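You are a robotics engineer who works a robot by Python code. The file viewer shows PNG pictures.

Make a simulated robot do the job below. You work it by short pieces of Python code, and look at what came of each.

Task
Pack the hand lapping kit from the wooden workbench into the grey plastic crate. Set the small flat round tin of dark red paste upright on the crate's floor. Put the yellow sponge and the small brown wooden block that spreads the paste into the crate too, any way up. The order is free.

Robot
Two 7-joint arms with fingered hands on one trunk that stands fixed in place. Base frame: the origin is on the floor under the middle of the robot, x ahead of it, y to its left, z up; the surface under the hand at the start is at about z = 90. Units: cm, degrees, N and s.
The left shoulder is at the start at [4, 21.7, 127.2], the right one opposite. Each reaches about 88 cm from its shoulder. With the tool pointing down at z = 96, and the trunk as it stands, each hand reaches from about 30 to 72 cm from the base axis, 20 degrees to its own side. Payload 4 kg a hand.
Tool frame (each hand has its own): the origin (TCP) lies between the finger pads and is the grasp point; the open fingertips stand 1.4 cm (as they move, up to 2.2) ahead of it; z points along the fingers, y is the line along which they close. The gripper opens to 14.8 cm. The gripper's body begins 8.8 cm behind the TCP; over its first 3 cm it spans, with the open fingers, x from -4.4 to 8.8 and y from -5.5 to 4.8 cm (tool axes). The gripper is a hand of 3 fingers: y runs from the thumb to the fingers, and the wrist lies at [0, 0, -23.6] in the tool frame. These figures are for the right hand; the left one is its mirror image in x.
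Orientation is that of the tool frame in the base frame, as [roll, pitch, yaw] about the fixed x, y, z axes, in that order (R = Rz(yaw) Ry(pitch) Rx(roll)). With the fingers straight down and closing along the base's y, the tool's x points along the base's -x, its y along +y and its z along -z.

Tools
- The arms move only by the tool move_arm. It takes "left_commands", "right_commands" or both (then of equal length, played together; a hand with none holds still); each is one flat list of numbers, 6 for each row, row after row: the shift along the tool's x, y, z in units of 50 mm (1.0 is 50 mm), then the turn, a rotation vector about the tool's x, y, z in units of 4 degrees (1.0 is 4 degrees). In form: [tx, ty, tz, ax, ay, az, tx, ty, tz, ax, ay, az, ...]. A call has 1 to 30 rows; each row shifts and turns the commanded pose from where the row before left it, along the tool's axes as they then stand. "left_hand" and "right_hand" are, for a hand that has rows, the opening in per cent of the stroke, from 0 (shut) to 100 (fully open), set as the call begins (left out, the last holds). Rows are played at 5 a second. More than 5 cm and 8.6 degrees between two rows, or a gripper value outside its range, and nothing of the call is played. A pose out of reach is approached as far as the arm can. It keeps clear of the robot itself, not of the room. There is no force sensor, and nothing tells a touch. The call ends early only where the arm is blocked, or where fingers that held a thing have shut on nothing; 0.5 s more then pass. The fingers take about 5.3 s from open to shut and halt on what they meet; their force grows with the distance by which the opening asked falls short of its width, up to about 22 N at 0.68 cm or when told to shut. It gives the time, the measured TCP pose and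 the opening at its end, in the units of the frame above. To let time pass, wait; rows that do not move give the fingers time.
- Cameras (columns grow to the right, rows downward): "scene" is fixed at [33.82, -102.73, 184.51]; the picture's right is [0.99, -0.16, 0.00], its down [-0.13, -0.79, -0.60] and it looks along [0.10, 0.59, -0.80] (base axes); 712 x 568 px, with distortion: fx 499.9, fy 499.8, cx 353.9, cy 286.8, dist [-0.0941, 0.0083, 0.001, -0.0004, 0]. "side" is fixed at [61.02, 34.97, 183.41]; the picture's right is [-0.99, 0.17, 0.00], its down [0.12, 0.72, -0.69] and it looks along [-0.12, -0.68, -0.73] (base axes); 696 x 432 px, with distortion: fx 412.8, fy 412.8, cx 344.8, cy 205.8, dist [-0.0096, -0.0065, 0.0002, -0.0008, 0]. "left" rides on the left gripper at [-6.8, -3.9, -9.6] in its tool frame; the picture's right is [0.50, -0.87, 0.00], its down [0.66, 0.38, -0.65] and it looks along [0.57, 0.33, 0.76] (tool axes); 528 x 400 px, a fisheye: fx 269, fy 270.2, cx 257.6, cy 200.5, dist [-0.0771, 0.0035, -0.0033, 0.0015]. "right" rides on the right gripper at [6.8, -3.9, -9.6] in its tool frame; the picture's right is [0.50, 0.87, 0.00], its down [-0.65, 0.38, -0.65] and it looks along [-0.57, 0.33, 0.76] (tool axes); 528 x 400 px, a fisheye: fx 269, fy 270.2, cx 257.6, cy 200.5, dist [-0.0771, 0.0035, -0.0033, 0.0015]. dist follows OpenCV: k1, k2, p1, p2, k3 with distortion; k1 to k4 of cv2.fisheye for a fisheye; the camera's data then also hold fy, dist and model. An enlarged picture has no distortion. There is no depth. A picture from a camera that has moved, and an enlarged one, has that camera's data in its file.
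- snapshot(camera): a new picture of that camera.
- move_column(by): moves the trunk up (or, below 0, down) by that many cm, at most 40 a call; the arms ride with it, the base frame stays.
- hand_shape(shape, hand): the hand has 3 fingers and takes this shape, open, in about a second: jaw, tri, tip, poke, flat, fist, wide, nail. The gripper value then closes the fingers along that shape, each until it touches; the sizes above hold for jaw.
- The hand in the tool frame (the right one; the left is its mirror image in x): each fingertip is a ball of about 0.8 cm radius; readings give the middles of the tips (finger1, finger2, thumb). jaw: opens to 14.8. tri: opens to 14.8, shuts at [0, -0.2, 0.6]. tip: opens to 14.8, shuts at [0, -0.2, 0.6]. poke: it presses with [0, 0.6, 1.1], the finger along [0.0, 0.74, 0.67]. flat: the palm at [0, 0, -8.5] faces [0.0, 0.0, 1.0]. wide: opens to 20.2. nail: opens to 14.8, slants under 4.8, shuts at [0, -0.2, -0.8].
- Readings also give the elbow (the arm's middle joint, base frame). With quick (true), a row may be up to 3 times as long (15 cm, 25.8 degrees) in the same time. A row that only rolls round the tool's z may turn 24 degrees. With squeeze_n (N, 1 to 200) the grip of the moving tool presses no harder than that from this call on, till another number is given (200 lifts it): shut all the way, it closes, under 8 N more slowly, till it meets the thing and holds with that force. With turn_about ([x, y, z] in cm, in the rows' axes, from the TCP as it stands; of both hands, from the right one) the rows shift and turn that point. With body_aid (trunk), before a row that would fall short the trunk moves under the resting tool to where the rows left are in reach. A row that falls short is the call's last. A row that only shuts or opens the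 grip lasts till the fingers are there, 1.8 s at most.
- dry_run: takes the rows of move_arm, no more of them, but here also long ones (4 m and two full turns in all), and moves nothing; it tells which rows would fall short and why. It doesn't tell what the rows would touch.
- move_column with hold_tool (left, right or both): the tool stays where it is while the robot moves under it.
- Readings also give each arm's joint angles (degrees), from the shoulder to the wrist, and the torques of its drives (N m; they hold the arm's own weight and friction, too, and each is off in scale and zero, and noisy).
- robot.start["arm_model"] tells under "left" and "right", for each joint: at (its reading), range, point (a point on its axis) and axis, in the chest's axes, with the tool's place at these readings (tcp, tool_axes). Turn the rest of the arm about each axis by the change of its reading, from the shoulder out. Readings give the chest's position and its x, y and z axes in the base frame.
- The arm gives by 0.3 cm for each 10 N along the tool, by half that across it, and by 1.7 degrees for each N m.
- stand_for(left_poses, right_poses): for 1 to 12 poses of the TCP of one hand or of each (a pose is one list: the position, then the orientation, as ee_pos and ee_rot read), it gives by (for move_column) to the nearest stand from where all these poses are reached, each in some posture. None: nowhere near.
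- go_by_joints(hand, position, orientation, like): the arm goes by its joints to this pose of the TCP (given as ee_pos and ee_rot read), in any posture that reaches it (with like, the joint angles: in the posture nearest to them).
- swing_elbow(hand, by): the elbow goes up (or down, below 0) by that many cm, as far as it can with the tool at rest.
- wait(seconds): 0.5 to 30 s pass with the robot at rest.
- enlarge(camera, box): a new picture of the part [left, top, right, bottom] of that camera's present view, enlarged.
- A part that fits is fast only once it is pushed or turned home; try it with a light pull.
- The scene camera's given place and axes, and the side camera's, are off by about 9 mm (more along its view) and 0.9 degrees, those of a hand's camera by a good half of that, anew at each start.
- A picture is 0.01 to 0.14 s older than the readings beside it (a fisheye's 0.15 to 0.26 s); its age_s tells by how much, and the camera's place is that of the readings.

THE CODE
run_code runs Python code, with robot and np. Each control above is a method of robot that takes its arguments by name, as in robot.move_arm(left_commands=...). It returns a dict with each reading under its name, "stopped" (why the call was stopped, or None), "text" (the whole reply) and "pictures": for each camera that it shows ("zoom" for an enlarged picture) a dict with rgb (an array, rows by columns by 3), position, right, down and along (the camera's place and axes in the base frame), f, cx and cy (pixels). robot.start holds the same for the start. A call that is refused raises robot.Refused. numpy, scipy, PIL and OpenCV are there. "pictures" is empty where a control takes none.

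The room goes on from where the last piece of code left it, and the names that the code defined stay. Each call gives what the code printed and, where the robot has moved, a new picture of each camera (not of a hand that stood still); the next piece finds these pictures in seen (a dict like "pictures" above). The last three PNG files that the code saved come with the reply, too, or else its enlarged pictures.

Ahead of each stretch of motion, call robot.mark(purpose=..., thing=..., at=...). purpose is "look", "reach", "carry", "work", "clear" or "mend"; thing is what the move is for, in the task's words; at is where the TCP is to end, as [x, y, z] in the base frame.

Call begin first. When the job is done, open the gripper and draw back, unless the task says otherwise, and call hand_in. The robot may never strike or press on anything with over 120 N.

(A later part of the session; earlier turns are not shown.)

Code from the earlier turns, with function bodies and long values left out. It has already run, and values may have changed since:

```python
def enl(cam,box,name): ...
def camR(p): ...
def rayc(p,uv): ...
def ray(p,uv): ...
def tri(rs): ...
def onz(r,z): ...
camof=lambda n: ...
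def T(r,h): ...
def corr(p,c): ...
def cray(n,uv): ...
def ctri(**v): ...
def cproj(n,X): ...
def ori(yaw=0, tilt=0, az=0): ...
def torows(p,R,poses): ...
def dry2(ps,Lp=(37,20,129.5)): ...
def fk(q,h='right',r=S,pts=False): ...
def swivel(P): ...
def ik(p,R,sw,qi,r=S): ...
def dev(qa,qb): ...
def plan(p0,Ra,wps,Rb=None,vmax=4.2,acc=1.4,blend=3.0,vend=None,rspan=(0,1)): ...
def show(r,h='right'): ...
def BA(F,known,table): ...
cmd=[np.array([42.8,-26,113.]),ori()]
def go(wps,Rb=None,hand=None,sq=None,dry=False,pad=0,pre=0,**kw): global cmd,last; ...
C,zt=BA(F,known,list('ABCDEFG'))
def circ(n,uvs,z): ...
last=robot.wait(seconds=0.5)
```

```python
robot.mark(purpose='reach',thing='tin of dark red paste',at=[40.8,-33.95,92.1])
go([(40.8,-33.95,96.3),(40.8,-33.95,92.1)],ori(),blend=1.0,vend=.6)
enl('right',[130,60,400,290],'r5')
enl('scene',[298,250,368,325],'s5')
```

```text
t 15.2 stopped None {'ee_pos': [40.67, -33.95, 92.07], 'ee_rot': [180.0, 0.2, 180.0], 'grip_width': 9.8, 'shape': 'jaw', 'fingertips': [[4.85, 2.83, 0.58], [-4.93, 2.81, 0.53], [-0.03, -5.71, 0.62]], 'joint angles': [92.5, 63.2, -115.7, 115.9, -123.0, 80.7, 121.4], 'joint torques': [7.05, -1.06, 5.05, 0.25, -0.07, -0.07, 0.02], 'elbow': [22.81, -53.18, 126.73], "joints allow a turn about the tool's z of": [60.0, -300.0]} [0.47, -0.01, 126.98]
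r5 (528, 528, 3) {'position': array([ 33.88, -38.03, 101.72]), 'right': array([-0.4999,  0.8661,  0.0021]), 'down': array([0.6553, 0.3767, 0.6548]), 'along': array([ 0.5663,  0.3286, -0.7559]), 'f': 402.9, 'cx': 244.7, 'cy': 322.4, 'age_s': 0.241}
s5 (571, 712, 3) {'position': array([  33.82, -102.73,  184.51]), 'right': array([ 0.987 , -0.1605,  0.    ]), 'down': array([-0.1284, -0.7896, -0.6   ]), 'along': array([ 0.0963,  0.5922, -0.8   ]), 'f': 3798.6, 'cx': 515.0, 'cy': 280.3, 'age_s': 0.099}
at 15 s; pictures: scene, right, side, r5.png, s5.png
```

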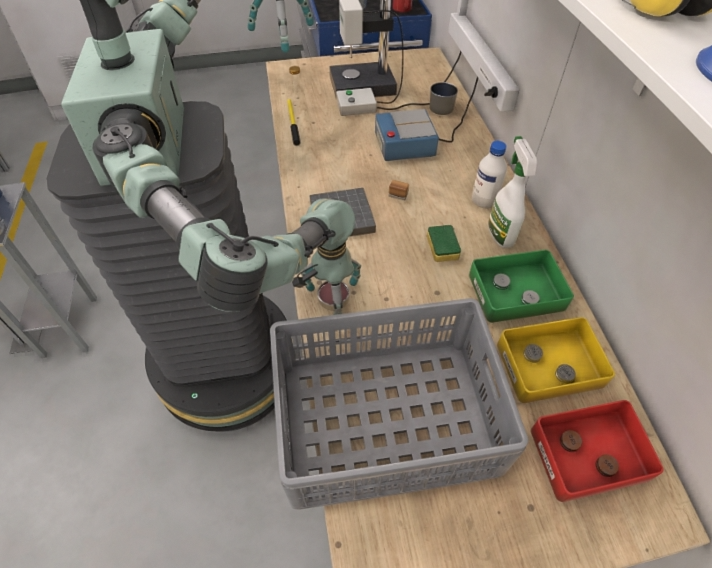

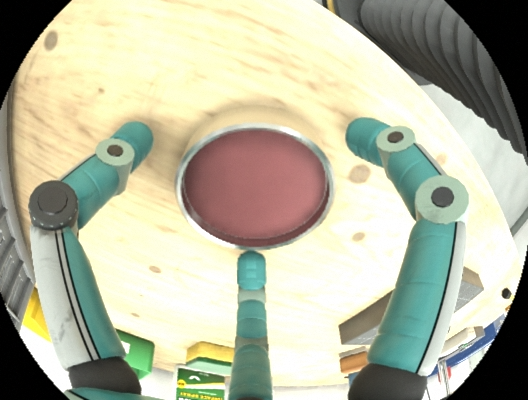

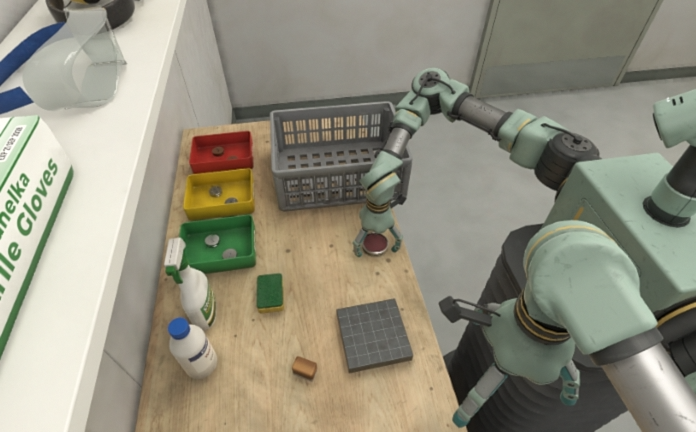

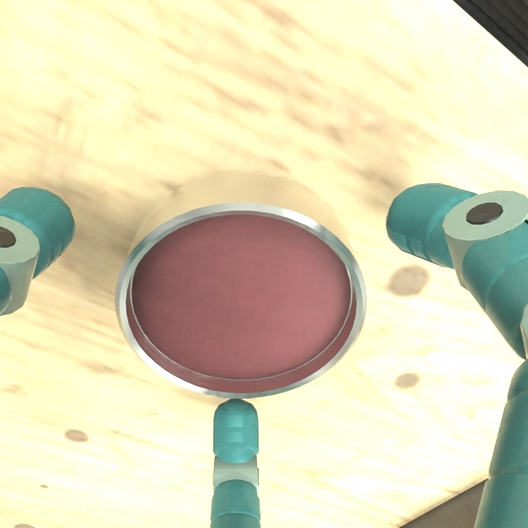

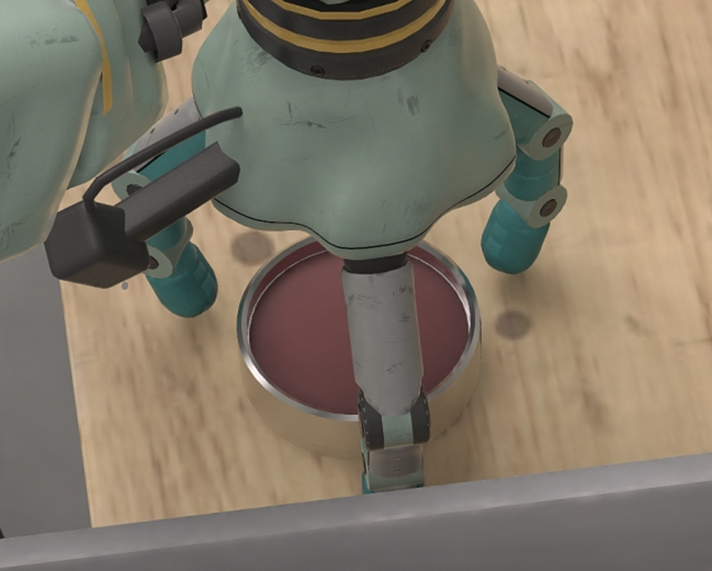

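```python
def grip(v,sq=None,n=1):
    global last
    a=dict(right_commands=[0.]*6*n,right_hand=v)
    if sq:a['squeeze_n']=sq
    last=robot.move_arm(**a);show(last)
grip(0,10)
enl('right',[130,60,400,290],'r6')
enl('scene',[330,370,430,455],'s6')
enl('side',[295,135,375,180],'d6')
```

```text
t 17.2 stopped None {'ee_pos': [40.82, -34.03, 92.11], 'ee_rot': [180.0, 0.1, 180.0], 'grip_width': 6.62, 'shape': 'jaw', 'fingertips': [[3.78, 2.11, 0.65], [-3.55, 2.05, 0.62], [-0.02, -4.0, 0.67]], 'joint angles': [92.4, 63.2, -115.7, 115.9, -123.0, 80.7, 121.4], 'joint torques': [7.92, -0.75, 5.86, 1.15, -0.09, -0.05, 0.01], 'elbow': [22.82, -53.03, 126.71], "joints allow a turn about the tool's z of": [60.0, -300.0]} [0.49, -0.02, 126.98]
r6 (528, 528, 3) {'position': array([ 33.89, -37.85, 101.72]), 'right': array([-4.979e-01,  8.672e-01,  5.000e-04]), 'down': array([0.656 , 0.3761, 0.6543]), 'along': array([ 0.5672,  0.326 , -0.7562]), 'f': 402.9, 'cx': 244.7, 'cy': 322.4, 'age_s': 0.224}
s6 (571, 712, 3) {'position': array([  33.82, -102.73,  184.51]), 'right': array([ 0.987 , -0.1605,  0.    ]), 'down': array([-0.1284, -0.7896, -0.6   ]), 'along': array([ 0.0963,  0.5922, -0.8   ]), 'f': 3283.1, 'cx': 182.0, 'cy': -547.6, 'age_s': 0.081}
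d6 (434, 696, 3) {'position': array([ 61.02,  34.97, 183.41]), 'right': array([-0.9857,  0.1687,  0.    ]), 'down': array([ 0.1224,  0.7151, -0.6883]), 'along': array([-0.1161, -0.6784, -0.7255]), 'f': 3589.8, 'cx': 432.8, 'cy': 637.3, 'age_s': 0.105}
at 17 s; pictures: scene, right, side, r6.png, s6.png, d6.png
```

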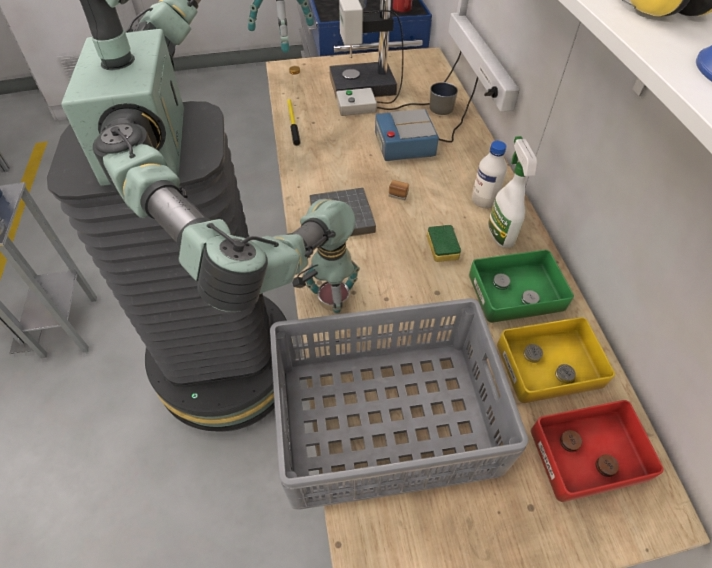

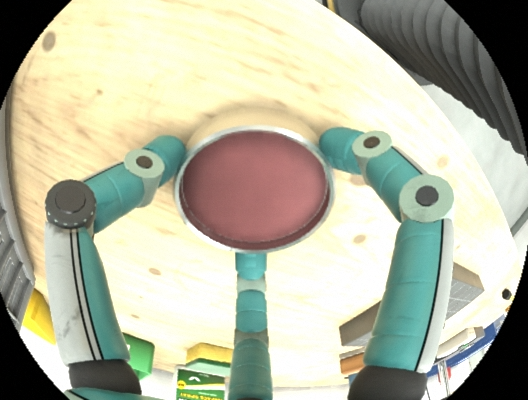

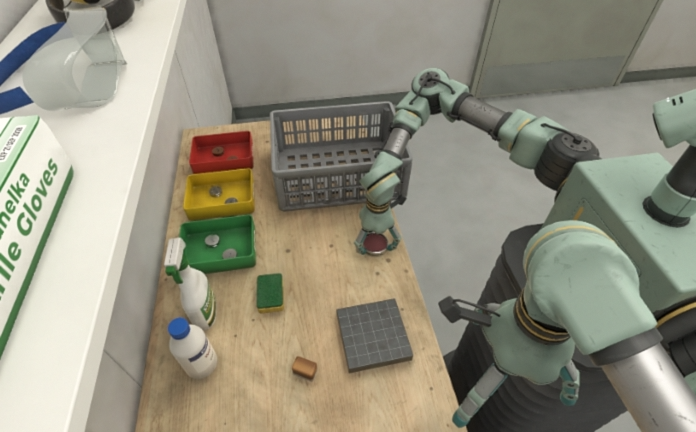

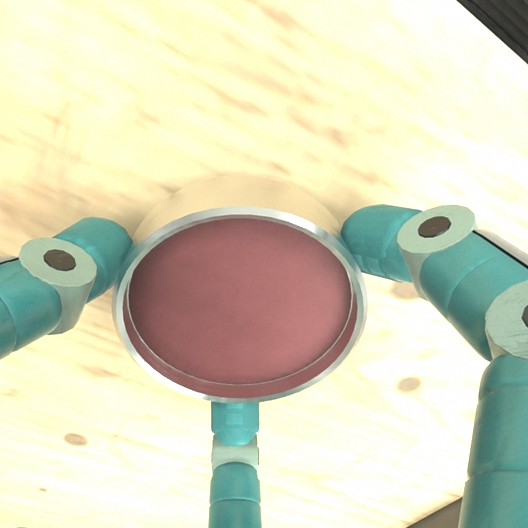

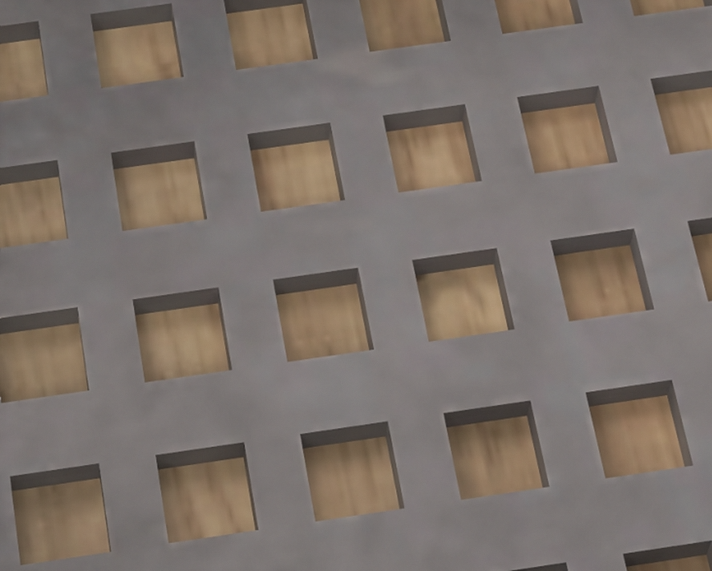

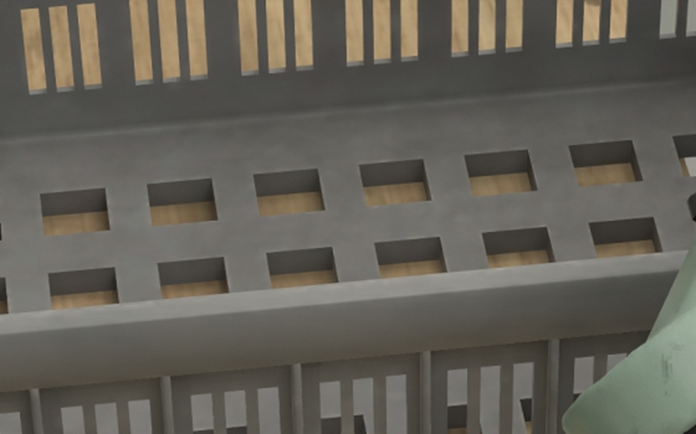

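```python
for uv in [(60,513),(207,492),(352,471),(496,450),(640,429),(323,314),(296,167)]:print(onz(cray('s6',uv),91.45).round(2))
print(ctri(s6=(22,564),d6=(547,227)),ctri(s6=(110,551),d6=(482,233)),ctri(s6=(169,543),d6=(439,237)),ctri(s6=(257,530),d6=(374,243)),ctri(s6=(316,521),d6=(331,247)),ctri(s6=(549,487),d6=(158,263)))
print('rim',ctri(s2=(60,108),d_cr=(592,232)),ctri(s2=(527,53),d_cr=(122,277)))
for uv in [(74,122),(516,65),(631,388),(92,464)]: print('inner rim',onz(cray('s2',uv),107.4).round(2))
go([(40.8,-33.95,114),(42,-68.5,114),(42,-68.5,97)],ori(),blend=3.0,dry=True)
```

```text
[ 35.75 -69.52  91.45]
[ 40.01 -69.64  91.45]
[ 44.24 -69.75  91.45]
[ 48.49 -69.85  91.45]
[ 52.76 -69.96  91.45]
[ 44.35 -64.94  91.45]
[ 44.47 -60.16  91.45]
(array([ 36.48, -71.14,  91.4 ]), [2.04, 2.04]) (array([ 39.04, -71.17,  91.36]), [2.08, 2.08]) (array([ 40.74, -71.21,  91.33]), [2.08, 2.08]) (array([ 43.31, -71.24,  91.3 ]), [2.1, 2.1]) (array([ 45.02, -71.26,  91.29]), [2.09, 2.09]) (array([ 51.85, -71.36,  91.21]), [2.07, 2.07])
rim (array([ 27.04, -49.98, 107.35]), [0.08, 0.08]) (array([ 66.61, -51.08, 107.22]), [0.07, 0.07])
inner rim [ 28.15 -51.59 107.4 ]
inner rim [ 65.3  -52.24 107.4 ]
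inner rim [ 64.52 -80.04 107.4 ]
inner rim [ 27.19 -78.77 107.4 ]
20 every row is in reach
right fingertips at the last pose, as now bent (base frame): [[38.2, -66.4, 96.4], [45.6, -66.5, 96.4], [42.0, -72.5, 96.4]]
[[40.8, -34.0, 92.9], [40.8, -34.0, 95.0], [40.8, -34.0, 98.4], [40.8, -34.0, 102.5], [40.8, -34.0, 106.5], [40.8, -34.2, 110.6], [40.9, -36.6, 113.6], [41.0, -40.6, 114.0], [41.2, -44.7, 114.0], [41.3, -48.8, 114.0], [41.5, -52.9, 114.0], [41.6, -56.9, 114.0], [41.7, -61.0, 114.0], [41.9, -65.1, 113.8], [42.0, -68.1, 111.4], [42.0, -68.5, 107.4], [42.0, -68.5, 103.3], [42.0, -68.5, 99.9], [42.0, -68.5, 97.8], [42.0, -68.5, 97.0]]
at 17 s; pictures: scene, side
```

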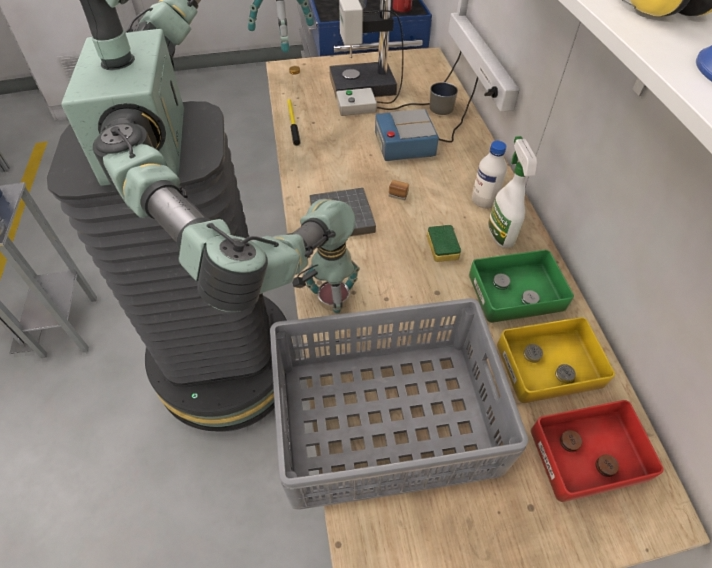

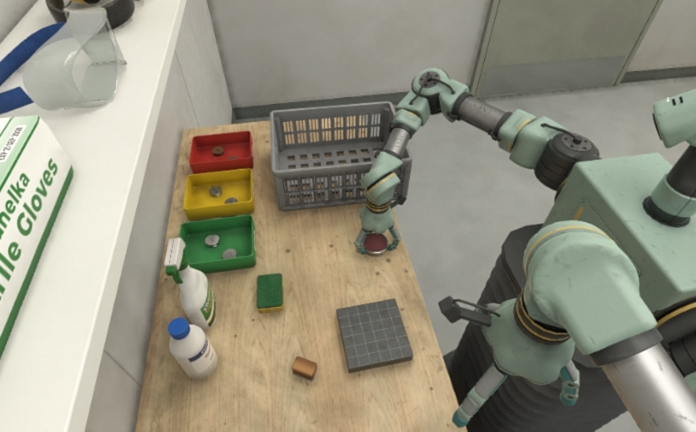

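```python
robot.mark(purpose='carry',thing='tin of dark red paste',at=[42,-68,93.2])
go([(40.8,-33.95,113.5),(42,-68,113.5),(42,-68,95.5)],ori(),blend=4.0,acc=1.0)
enl('right',[130,60,400,290],'r7')
enl('scene',[255,275,545,520],'s7')
enl('side',[255,50,455,220],'d7')
```

```text
t 22.6 stopped None {'ee_pos': [42.06, -67.96, 95.57], 'ee_rot': [180.0, 0.1, -179.9], 'grip_width': 6.64, 'shape': 'jaw', 'fingertips': [[3.69, 2.21, 0.6], [-3.62, 2.19, 0.65], [-0.02, -3.92, 0.42]], 'joint angles': [94.2, 72.6, -116.3, 54.7, -100.6, 86.2, 44.5], 'joint torques': [7.29, -0.71, 4.36, -2.0, -0.16, -0.06, 0.13], 'elbow': [17.46, -55.5, 126.79], "joints allow a turn about the tool's z of": [130.0, -210.0]} [0.52, -0.21, 127.2]
r7 (528, 528, 3) {'position': array([ 35.22, -71.97, 105.16]), 'right': array([-4.984e-01,  8.669e-01,  2.000e-04]), 'down': array([0.6549, 0.3763, 0.6553]), 'along': array([ 0.5681,  0.3268, -0.7554]), 'f': 402.9, 'cx': 244.7, 'cy': 322.4, 'age_s': 0.222}
s7 (571, 712, 3) {'position': array([  33.82, -102.73,  184.51]), 'right': array([ 0.987 , -0.1605,  0.    ]), 'down': array([-0.1284, -0.7896, -0.6   ]), 'along': array([ 0.0963,  0.5922, -0.8   ]), 'f': 1125.7, 'cx': 246.9, 'cy': 27.1, 'age_s': 0.079}
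d7 (434, 696, 3) {'position': array([ 61.02,  34.97, 183.41]), 'right': array([-0.9857,  0.1687,  0.    ]), 'down': array([ 0.1224,  0.7151, -0.6883]), 'along': array([-0.1161, -0.6784, -0.7255]), 'f': 1051.1, 'cx': 321.5, 'cy': 397.9, 'age_s': 0.103}
at 23 s; pictures: scene, right, side, r7.png, s7.png, d7.png
```

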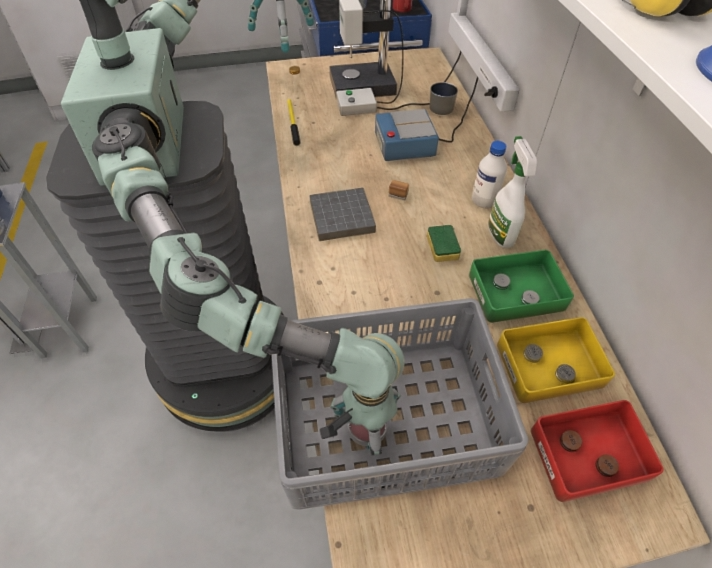

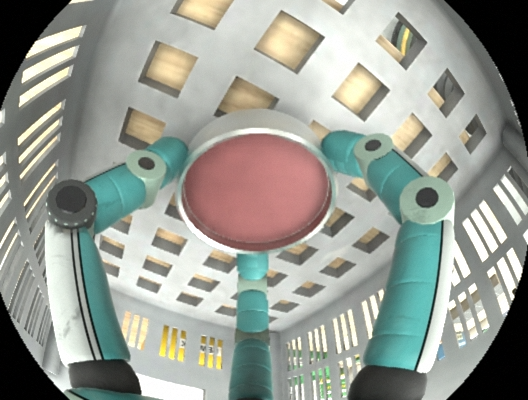

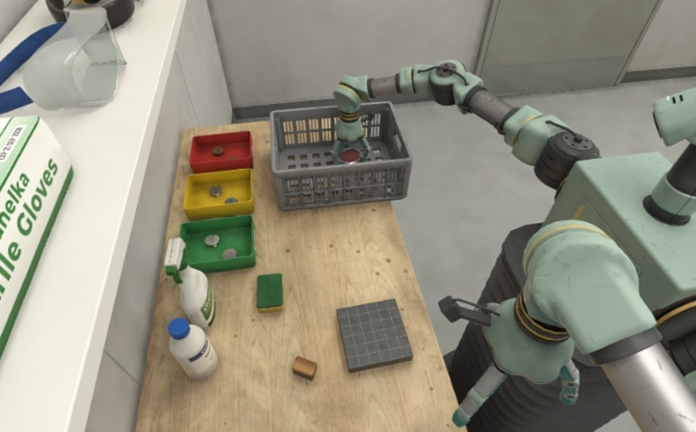

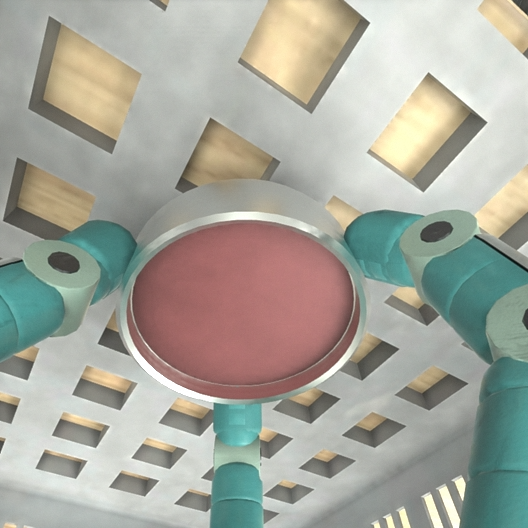

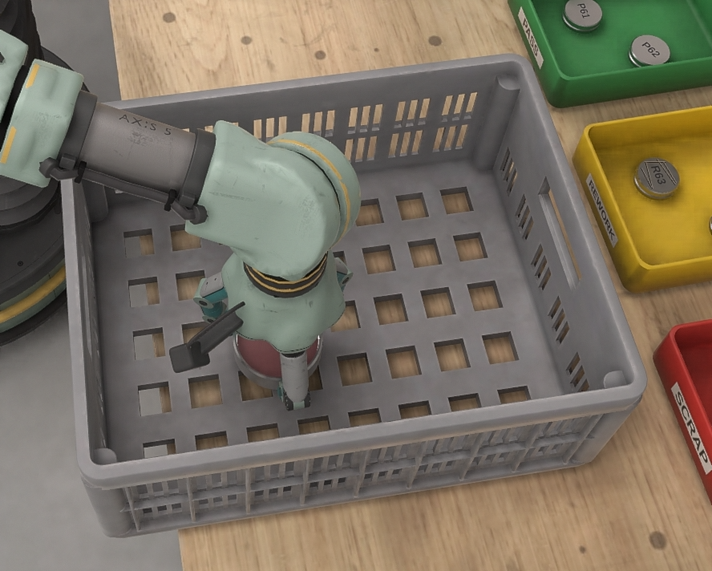

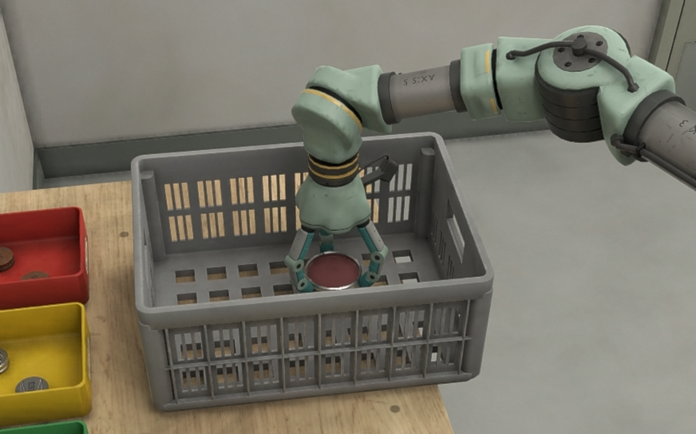

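```python
for z in (91.2,91.4,91.6):
    g=lambda uv:onz(cray('r7',uv),z)
    print(z,[round(float(np.linalg.norm(g(a)-g(b))),2) for a,b in [((28,109),(238,62)),((112,154),(311,113)),((210,118),(428,72)),((17,158),(51,15)),((3,221),(28,109)),((280,161),(311,113)),((17,158),(210,118))]],g((238,62)).round(2),g((210,118)).round(2),g((28,109)).round(2),g((367,152)).round(2))
for uv in [(11,477),(99,464),(110,551),(22,564),(156,455),(244,443),(257,530),(169,543)]:print(onz(cray('s6',uv),91.4).round(2))
```

```text
91.2 [6.58, 6.54, 6.56, 4.42, 4.34, 1.7, 6.57] [ 37.13 -70.97  91.2 ] [ 38.86 -71.01  91.2 ] [ 41.38 -75.99  91.2 ] [ 37.24 -66.06  91.2 ]
91.4 [6.49, 6.45, 6.47, 4.36, 4.28, 1.68, 6.47] [ 37.11 -70.98  91.4 ] [ 38.81 -71.02  91.4 ] [ 41.3  -75.93  91.4 ] [ 37.21 -66.14  91.4 ]
91.6 [6.39, 6.35, 6.37, 4.29, 4.22, 1.65, 6.38] [ 37.08 -70.99  91.6 ] [ 38.76 -71.03  91.6 ] [ 41.21 -75.87  91.6 ] [ 37.19 -66.22  91.6 ]
[ 34.51 -68.22  91.4 ]
[ 37.08 -68.28  91.4 ]
[ 36.99 -70.82  91.4 ]
[ 34.47 -70.76  91.4 ]
[ 38.75 -68.3   91.4 ]
[ 41.32 -68.38  91.4 ]
[ 41.23 -70.95  91.4 ]
[ 38.68 -70.89  91.4 ]
at 23 s; pictures: none, as the robot has not moved
```

```python
go([(42,-68,93.22)],ori(),acc=.6,vend=.25)
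robot.mark(purpose='clear',thing='tin of dark red paste',at=[42,-68,113])
grip(66)
enl('right',[130,60,400,290],'r8')
enl('scene',[415,210,480,272],'s_sp')
enl('side',[238,265,302,320],'d_sp')
```

```text
t 24.1 stopped None {'ee_pos': [41.92, -67.86, 93.23], 'ee_rot': [180.0, 0.2, 180.0], 'grip_width': 6.7, 'shape': 'jaw', 'fingertips': [[3.69, 2.21, 0.6], [-3.62, 2.19, 0.65], [-0.02, -3.92, 0.42]], 'joint angles': [89.9, 71.7, -115.3, 53.1, -97.7, 82.6, 44.9], 'joint torques': [6.22, 0.17, 4.03, -2.15, 0.06, -0.17, -0.01], 'elbow': [18.13, -55.61, 126.06], "joints allow a turn about the tool's z of": [120.0, -210.0]} [0.53, -0.2, 127.2]
t 25.3 stopped None {'ee_pos': [41.87, -67.87, 93.23], 'ee_rot': [180.0, 0.1, 180.0], 'grip_width': 9.68, 'shape': 'jaw', 'fingertips': [[4.86, 2.82, 0.57], [-5.0, 2.79, 0.57], [-0.03, -5.64, 0.62]], 'joint angles': [89.9, 71.7, -115.3, 53.1, -97.7, 82.5, 44.9], 'joint torques': [6.67, -0.25, 3.95, -2.37, -0.04, -0.01, -0.01], 'elbow': [18.01, -55.23, 125.89], "joints allow a turn about the tool's z of": [120.0, -210.0]} [0.51, -0.19, 127.2]
r8 (528, 528, 3) {'position': array([ 35.1 , -71.91, 102.93]), 'right': array([-4.992e-01,  8.665e-01,  5.000e-04]), 'down': array([0.6545, 0.3768, 0.6554]), 'along': array([ 0.5677,  0.3275, -0.7553]), 'f': 402.9, 'cx': 244.7, 'cy': 322.4, 'age_s': 0.221}
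s_sp (571, 712, 3) {'position': array([  33.82, -102.73,  184.51]), 'right': array([ 0.987 , -0.1605,  0.    ]), 'down': array([-0.1284, -0.7896, -0.6   ]), 'along': array([ 0.0963,  0.5922, -0.8   ]), 'f': 4550.8, 'cx': -502.0, 'cy': 705.6, 'age_s': 0.045}
d_sp (434, 696, 3) {'position': array([ 61.02,  34.97, 183.41]), 'right': array([-0.9857,  0.1687,  0.    ]), 'down': array([ 0.1224,  0.7151, -0.6883]), 'along': array([-0.1161, -0.6784, -0.7255]), 'f': 3253.0, 'cx': 937.4, 'cy': -466.7, 'age_s': 0.069}
at 25 s; pictures: scene, right, side, r8.png, s_sp.png, d_sp.png
```

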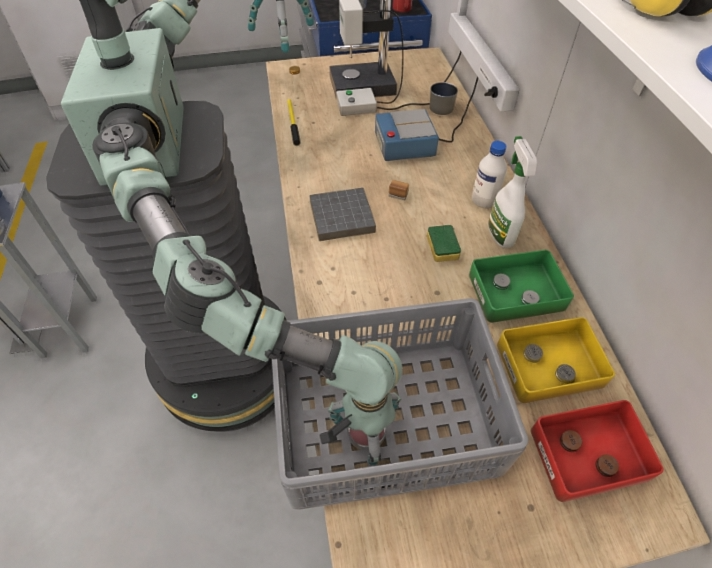

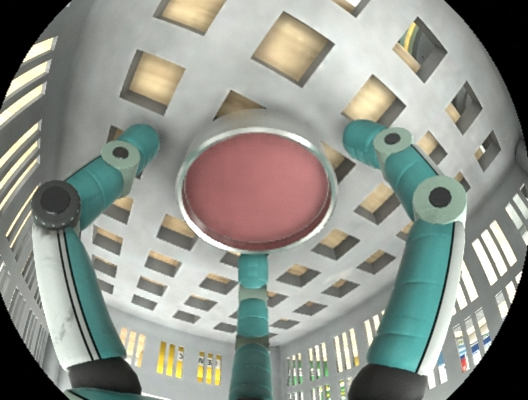

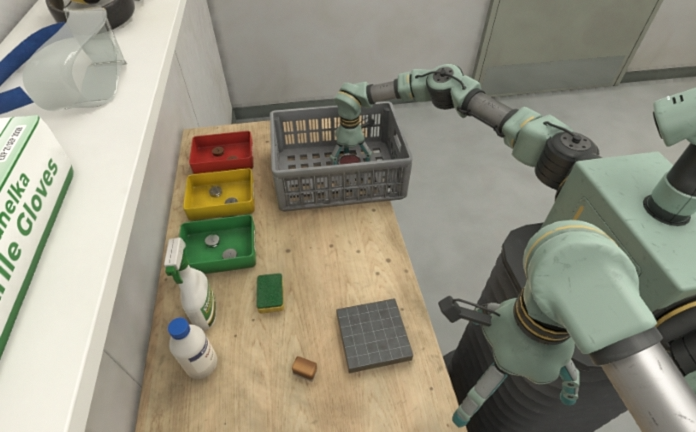

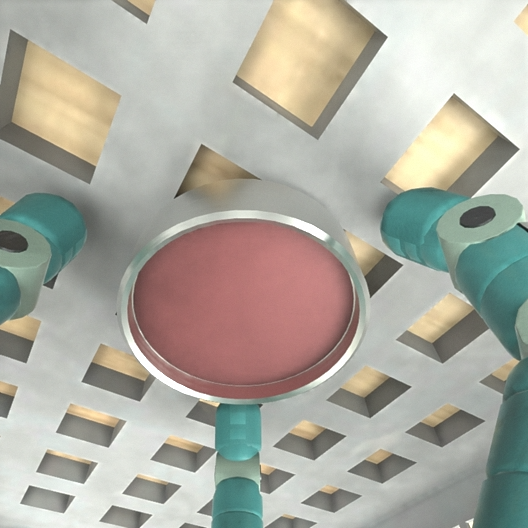

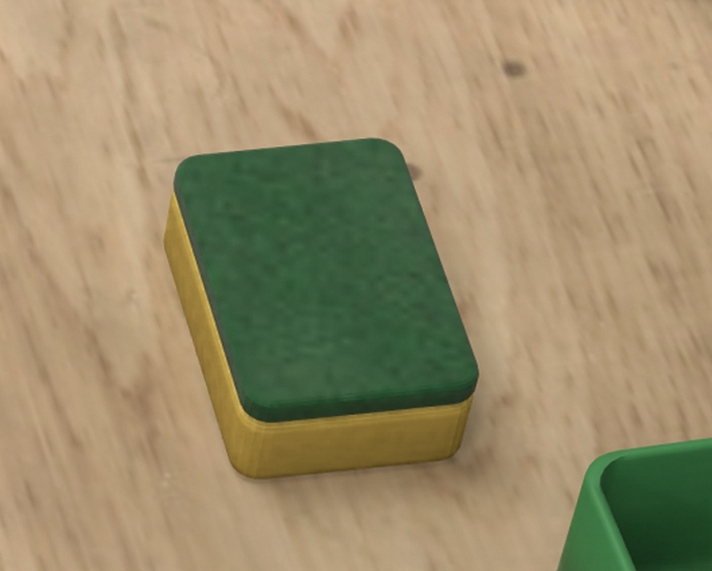

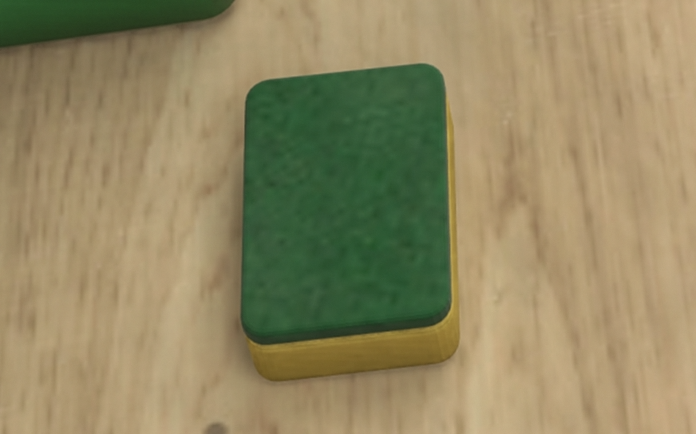

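```python
cs=[ctri(s_sp=a,d_sp=b) for a,b in zip([(168,158),(396,136),(485,389),(247,408)],[(453,314),(241,336),(246,82),(443,61)])]
print(cs);P=np.array([c[0] for c in cs]);spc=P.mean(0);d=(P[0]+P[1]-P[2]-P[3])/2;print(spc,d,np.degrees(np.arctan2(-d[0],d[1])),np.linalg.norm(P[0]-P[1]))
for t in (5,6,7):
    o=ori(-3.5,t,0)
    seq=[((42,-68,112.5),ori()),((61,-38,112.5),o),((70.2,-23.8,101),o),((70.2,-23.8,92.6),o),((69.5,-24.5,101),o),((62,-36,113),o),((54,-61,113),o),((54,-61,93.7),o)]
    print(t,robot.dry_run(right_commands=torows(*cmd,seq))['text'].split('\n')[0])
```

```text
[(array([ 67.13, -18.12,  93.35]), [0.02, 0.02]), (array([ 73.62, -18.41,  93.39]), [0.02, 0.02]), (array([ 73.29, -27.82,  93.31]), [0.01, 0.01]), (array([ 66.83, -27.48,  93.43]), [0.02, 0.02])]
[ 70.2175 -22.9575  93.37  ] [0.315 9.385 0.   ] -1.9223652320396378 6.4965991103038
5 every row is in reach
6 every row is in reach
7 every row is in reach
at 25 s; pictures: scene, side
```

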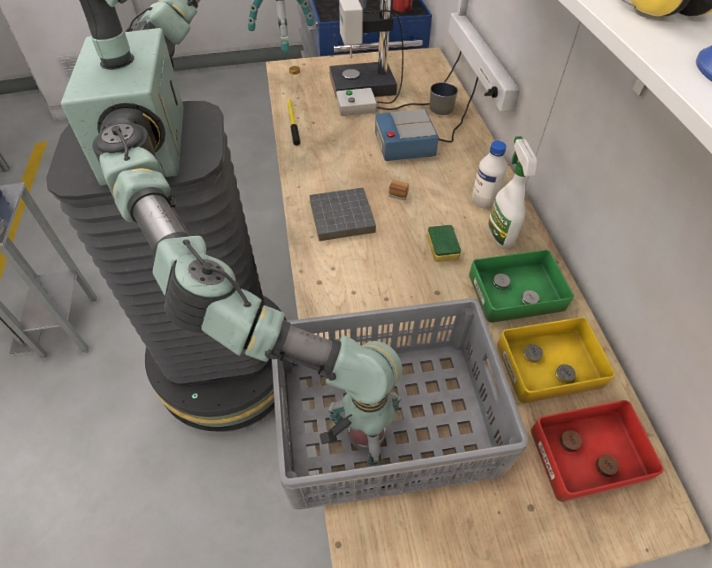

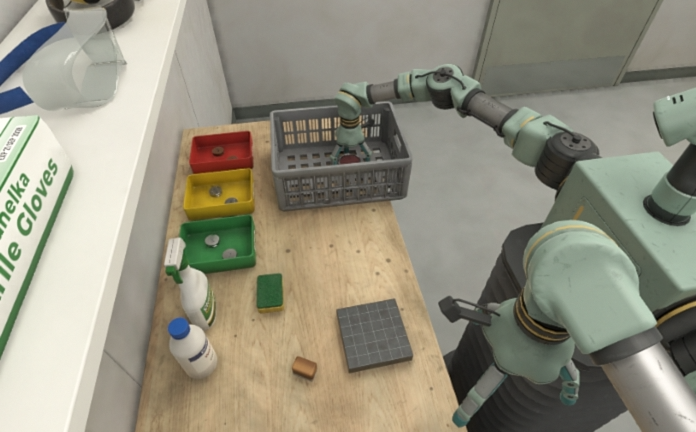

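```python
osp=ori(-2,6,0)
robot.mark(purpose='reach',thing='yellow sponge',at=[70.15,-23.8,92.65])
go([(42,-68,113),(61,-37,113),(70.15,-23.8,104),(70.15,-23.8,97.5)],osp,hand=75,blend=3.0,rspan=(.25,.9))
enl('right',[130,30,400,260],'r9')
enl('side',[220,220,320,320],'d9')
```

```text
t 31.3 stopped None {'ee_pos': [70.08, -23.79, 97.64], 'ee_rot': [179.8, 5.9, 177.8], 'grip_width': 11.04, 'shape': 'jaw', 'fingertips': [[5.52, 3.26, 0.6], [-5.39, 3.1, 0.57], [-0.02, -6.33, 0.62]], 'joint angles': [87.2, 16.6, -99.9, 34.3, -111.4, 90.5, 83.2], 'joint torques': [14.59, 0.39, 3.2, -1.81, 0.06, -0.01, -0.07], 'elbow': [39.84, -29.48, 124.68], "joints allow a turn about the tool's z of": [90.0, -250.0]} [0.75, 0.01, 127.11]
r9 (528, 528, 3) {'position': array([ 61.98, -27.42, 106.5 ]), 'right': array([-0.467 ,  0.8828, -0.05  ]), 'down': array([0.5973, 0.3566, 0.7184]), 'along': array([ 0.652 ,  0.3057, -0.6938]), 'f': 369.2, 'cx': 244.0, 'cy': 385.6, 'age_s': 0.233}
d9 (434, 696, 3) {'position': array([ 61.02,  34.97, 183.41]), 'right': array([-0.9857,  0.1687,  0.    ]), 'down': array([ 0.1224,  0.7151, -0.6883]), 'along': array([-0.1161, -0.6784, -0.7255]), 'f': 1790.8, 'cx': 672.4, 'cy': -61.8, 'age_s': 0.047}
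at 31 s; pictures: scene, right, side, r9.png, d9.png
```

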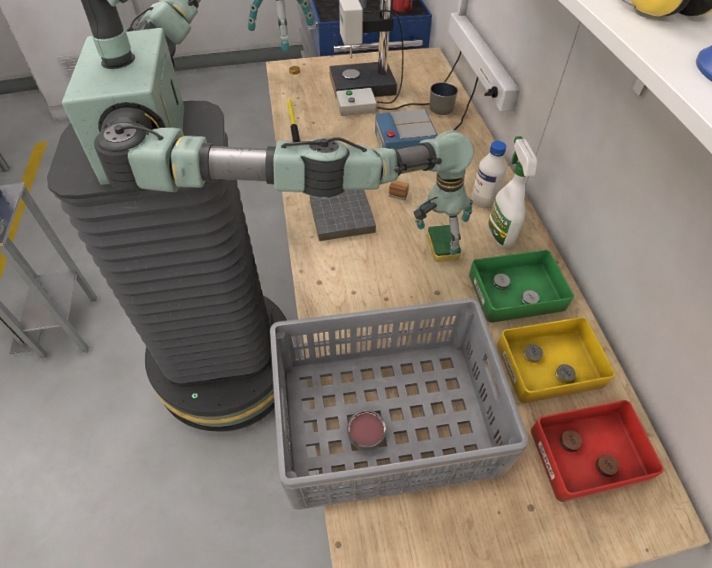

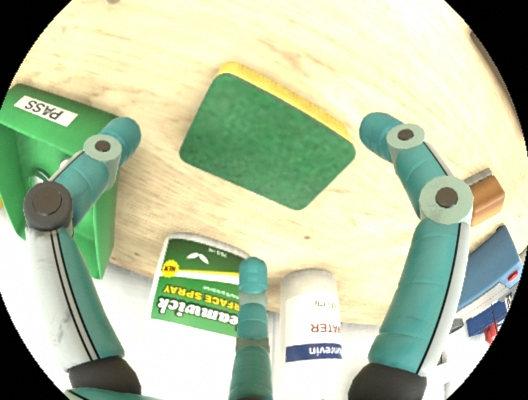

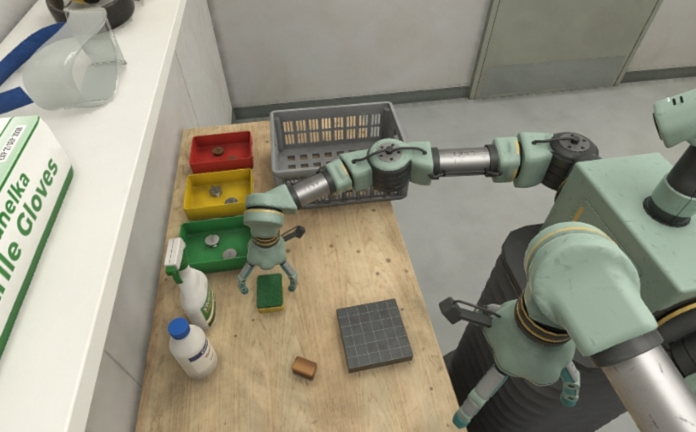

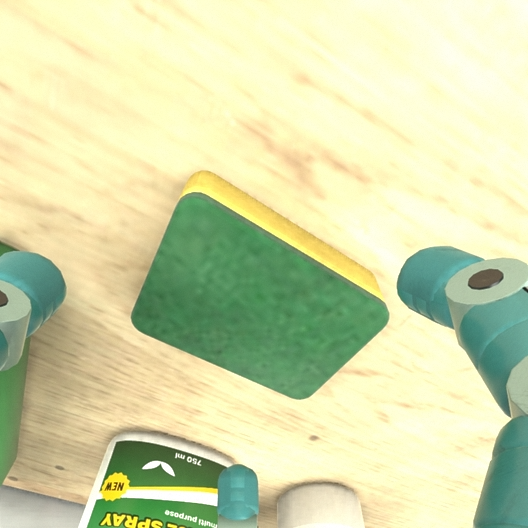

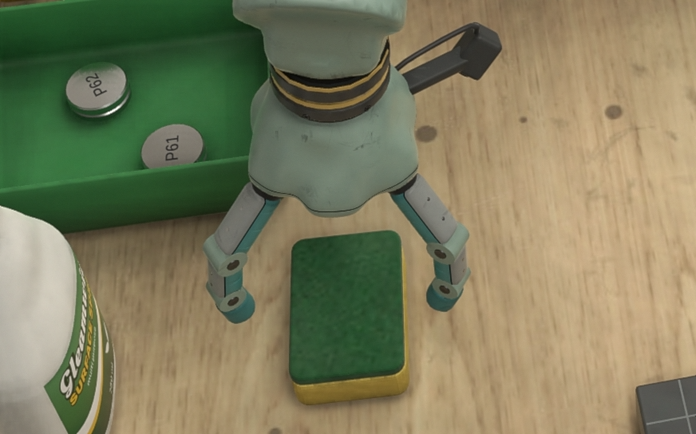

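```python
P=np.array([onz(cray('r9',uv),93.37) for uv in [(185,188),(397,309),(306,404),(127,328)]]);print(P.round(2),P.mean(0))
assert np.linalg.norm(P.mean(0)[:2]-spc[:2])<.6
c=(P.mean(0)+spc)/2
tgt=(c[0]-.05,c[1]-.8,92.55)
robot.mark(purpose='reach',thing='yellow sponge',at=[round(float(v),2) for v in tgt])
go([tgt],osp,vend=.6)
a=robot.snapshot(camera='side')['pictures']['side']['rgb'].astype(float)
dd=np.abs(a[290:316,258:284]-seen['side']['rgb'][290:316,258:284]).mean();print('change',dd)
if dd<14: grip(0,8)
enl('right',[130,60,400,290],'r10')
enl('side',[220,220,320,320],'d10')
```

```text
[[ 67.03 -27.55  93.37]
 [ 67.19 -18.32  93.37]
 [ 73.84 -18.18  93.37]
 [ 73.62 -27.76  93.37]] [ 70.42238775 -22.95270051  93.37      ]
t 33.8 stopped None {'ee_pos': [70.23, -23.59, 92.58], 'ee_rot': [179.8, 5.8, 177.8], 'grip_width': 11.04, 'shape': 'jaw', 'fingertips': [[5.52, 3.26, 0.6], [-5.39, 3.1, 0.57], [-0.02, -6.33, 0.62]], 'joint angles': [82.0, 12.8, -98.7, 25.6, -110.3, 85.9, 80.3], 'joint torques': [14.18, 1.22, 2.14, -1.16, -0.09, -0.06, 0.07], 'elbow': [39.98, -26.67, 121.58], "joints allow a turn about the tool's z of": [90.0, -250.0]} [0.75, 0.03, 127.11]
change 5.347140039447732
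t 38.1 stopped None {'ee_pos': [70.22, -23.56, 92.6], 'ee_rot': [179.8, 5.8, 177.8], 'grip_width': 5.37, 'shape': 'jaw', 'fingertips': [[2.74, 1.51, 0.59], [-2.81, 1.57, 0.57], [0.0, -3.41, 0.48]], 'joint angles': [82.0, 12.8, -98.7, 25.8, -110.4, 86.0, 80.4], 'joint torques': [14.35, 0.59, 1.79, -0.98, -0.08, -0.1, -0.04], 'elbow': [39.95, -26.96, 121.75], "joints allow a turn about the tool's z of": [90.0, -250.0]} [0.75, 0.04, 127.11]
r10 (528, 528, 3) {'position': array([ 62.25, -27.32, 101.47]), 'right': array([-0.4661,  0.8833, -0.0496]), 'down': array([0.5971, 0.3555, 0.7191]), 'along': array([ 0.6529,  0.3056, -0.6931]), 'f': 402.9, 'cx': 244.7, 'cy': 322.4, 'age_s': 0.23}
d10 (434, 696, 3) {'position': array([ 61.02,  34.97, 183.41]), 'right': array([-0.9857,  0.1687,  0.    ]), 'down': array([ 0.1224,  0.7151, -0.6883]), 'along': array([-0.1161, -0.6784, -0.7255]), 'f': 1790.8, 'cx': 672.4, 'cy': -61.8, 'age_s': 0.045}
at 38 s; pictures: scene, right, side, r10.png, d10.png
```

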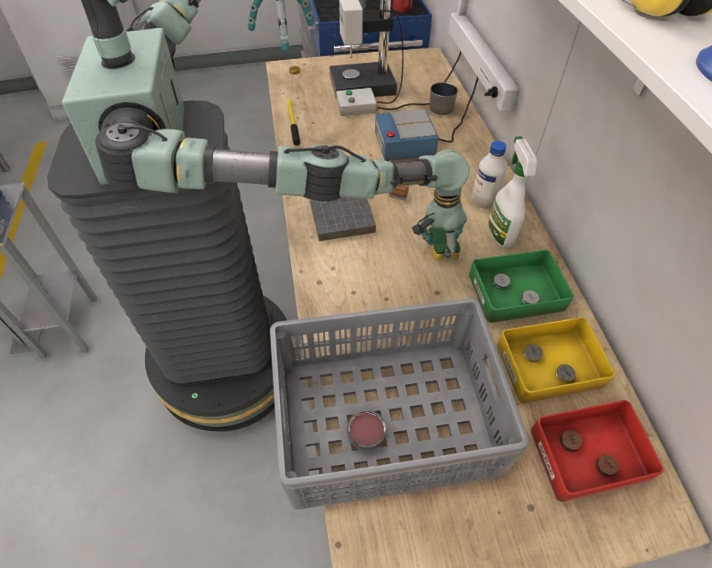

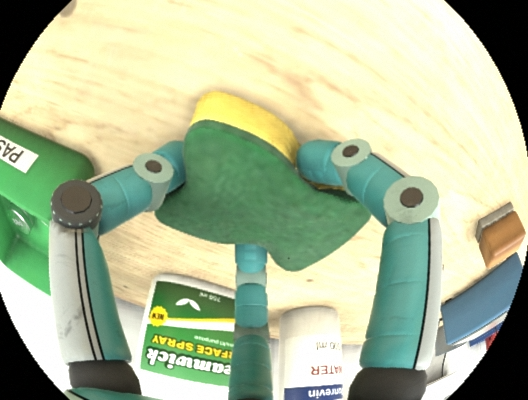

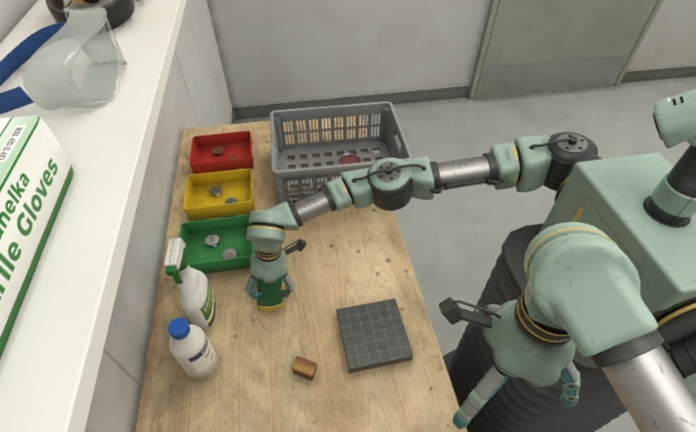

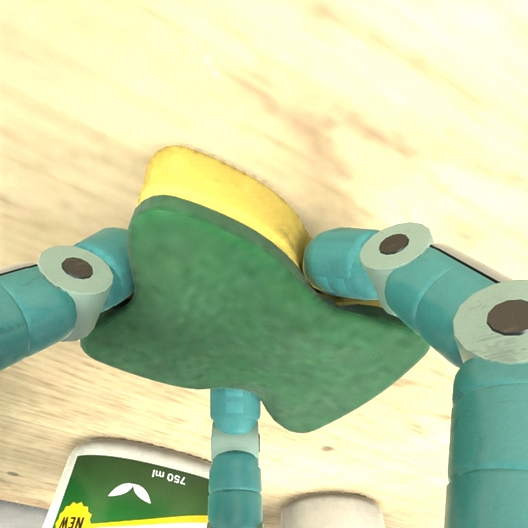

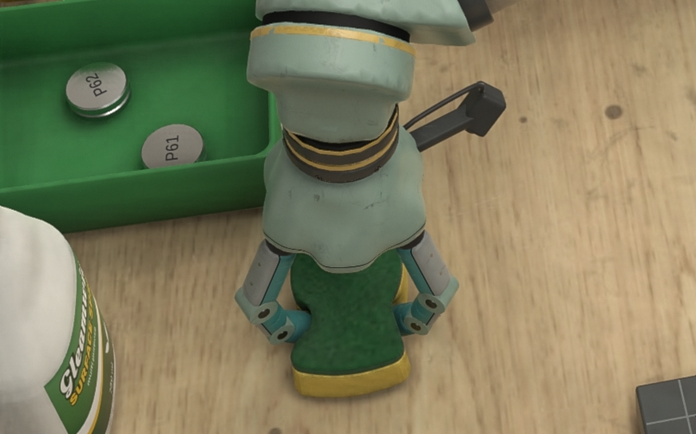

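```python
robot.mark(purpose='carry',thing='yellow sponge',at=[54,-62,93.75])
go([(70,-23.8,102),(63,-33,114),(54,-62,114),(54,-62,93.75)],osp,blend=3.0,acc=1.0,vend=.5)
enl('scene',[255,275,545,520],'s11')
enl('scene',[370,165,430,215],'s_bl')
enl('side',[275,345,335,390],'d_bl')
```

```text
t 43.3 stopped None {'ee_pos': [53.82, -62.32, 93.99], 'ee_rot': [179.7, 6.0, 178.1], 'grip_width': 4.37, 'shape': 'jaw', 'fingertips': [[2.4, 1.39, 0.61], [-2.5, 1.42, 0.52], [-0.03, -2.91, 0.48]], 'joint angles': [82.7, 56.9, -101.3, 38.9, -100.5, 83.2, 48.5], 'joint torques': [8.76, 1.91, 3.47, -1.72, 0.01, -0.17, -0.02], 'elbow': [26.27, -50.72, 123.9], "joints allow a turn about the tool's z of": [120.0, -220.0]} [0.48, -0.12, 127.11]
s11 (571, 712, 3) {'position': array([  33.82, -102.73,  184.51]), 'right': array([ 0.987 , -0.1605,  0.    ]), 'down': array([-0.1284, -0.7896, -0.6   ]), 'along': array([ 0.0963,  0.5922, -0.8   ]), 'f': 1125.7, 'cx': 246.9, 'cy': 27.1, 'age_s': 0.069}
s_bl (571, 712, 3) {'position': array([  33.82, -102.73,  184.51]), 'right': array([ 0.987 , -0.1605,  0.    ]), 'down': array([-0.1284, -0.7896, -0.6   ]), 'along': array([ 0.0963,  0.5922, -0.8   ]), 'f': 5605.2, 'cx': -164.8, 'cy': 1378.4, 'age_s': 0.069}
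d_bl (434, 696, 3) {'position': array([ 61.02,  34.97, 183.41]), 'right': array([-0.9857,  0.1687,  0.    ]), 'down': array([ 0.1224,  0.7151, -0.6883]), 'along': array([-0.1161, -0.6784, -0.7255]), 'f': 3961.5, 'cx': 729.9, 'cy': -1337.3, 'age_s': 0.093}
at 43 s; pictures: scene, right, side, s11.png, s_bl.png, d_bl.png
```

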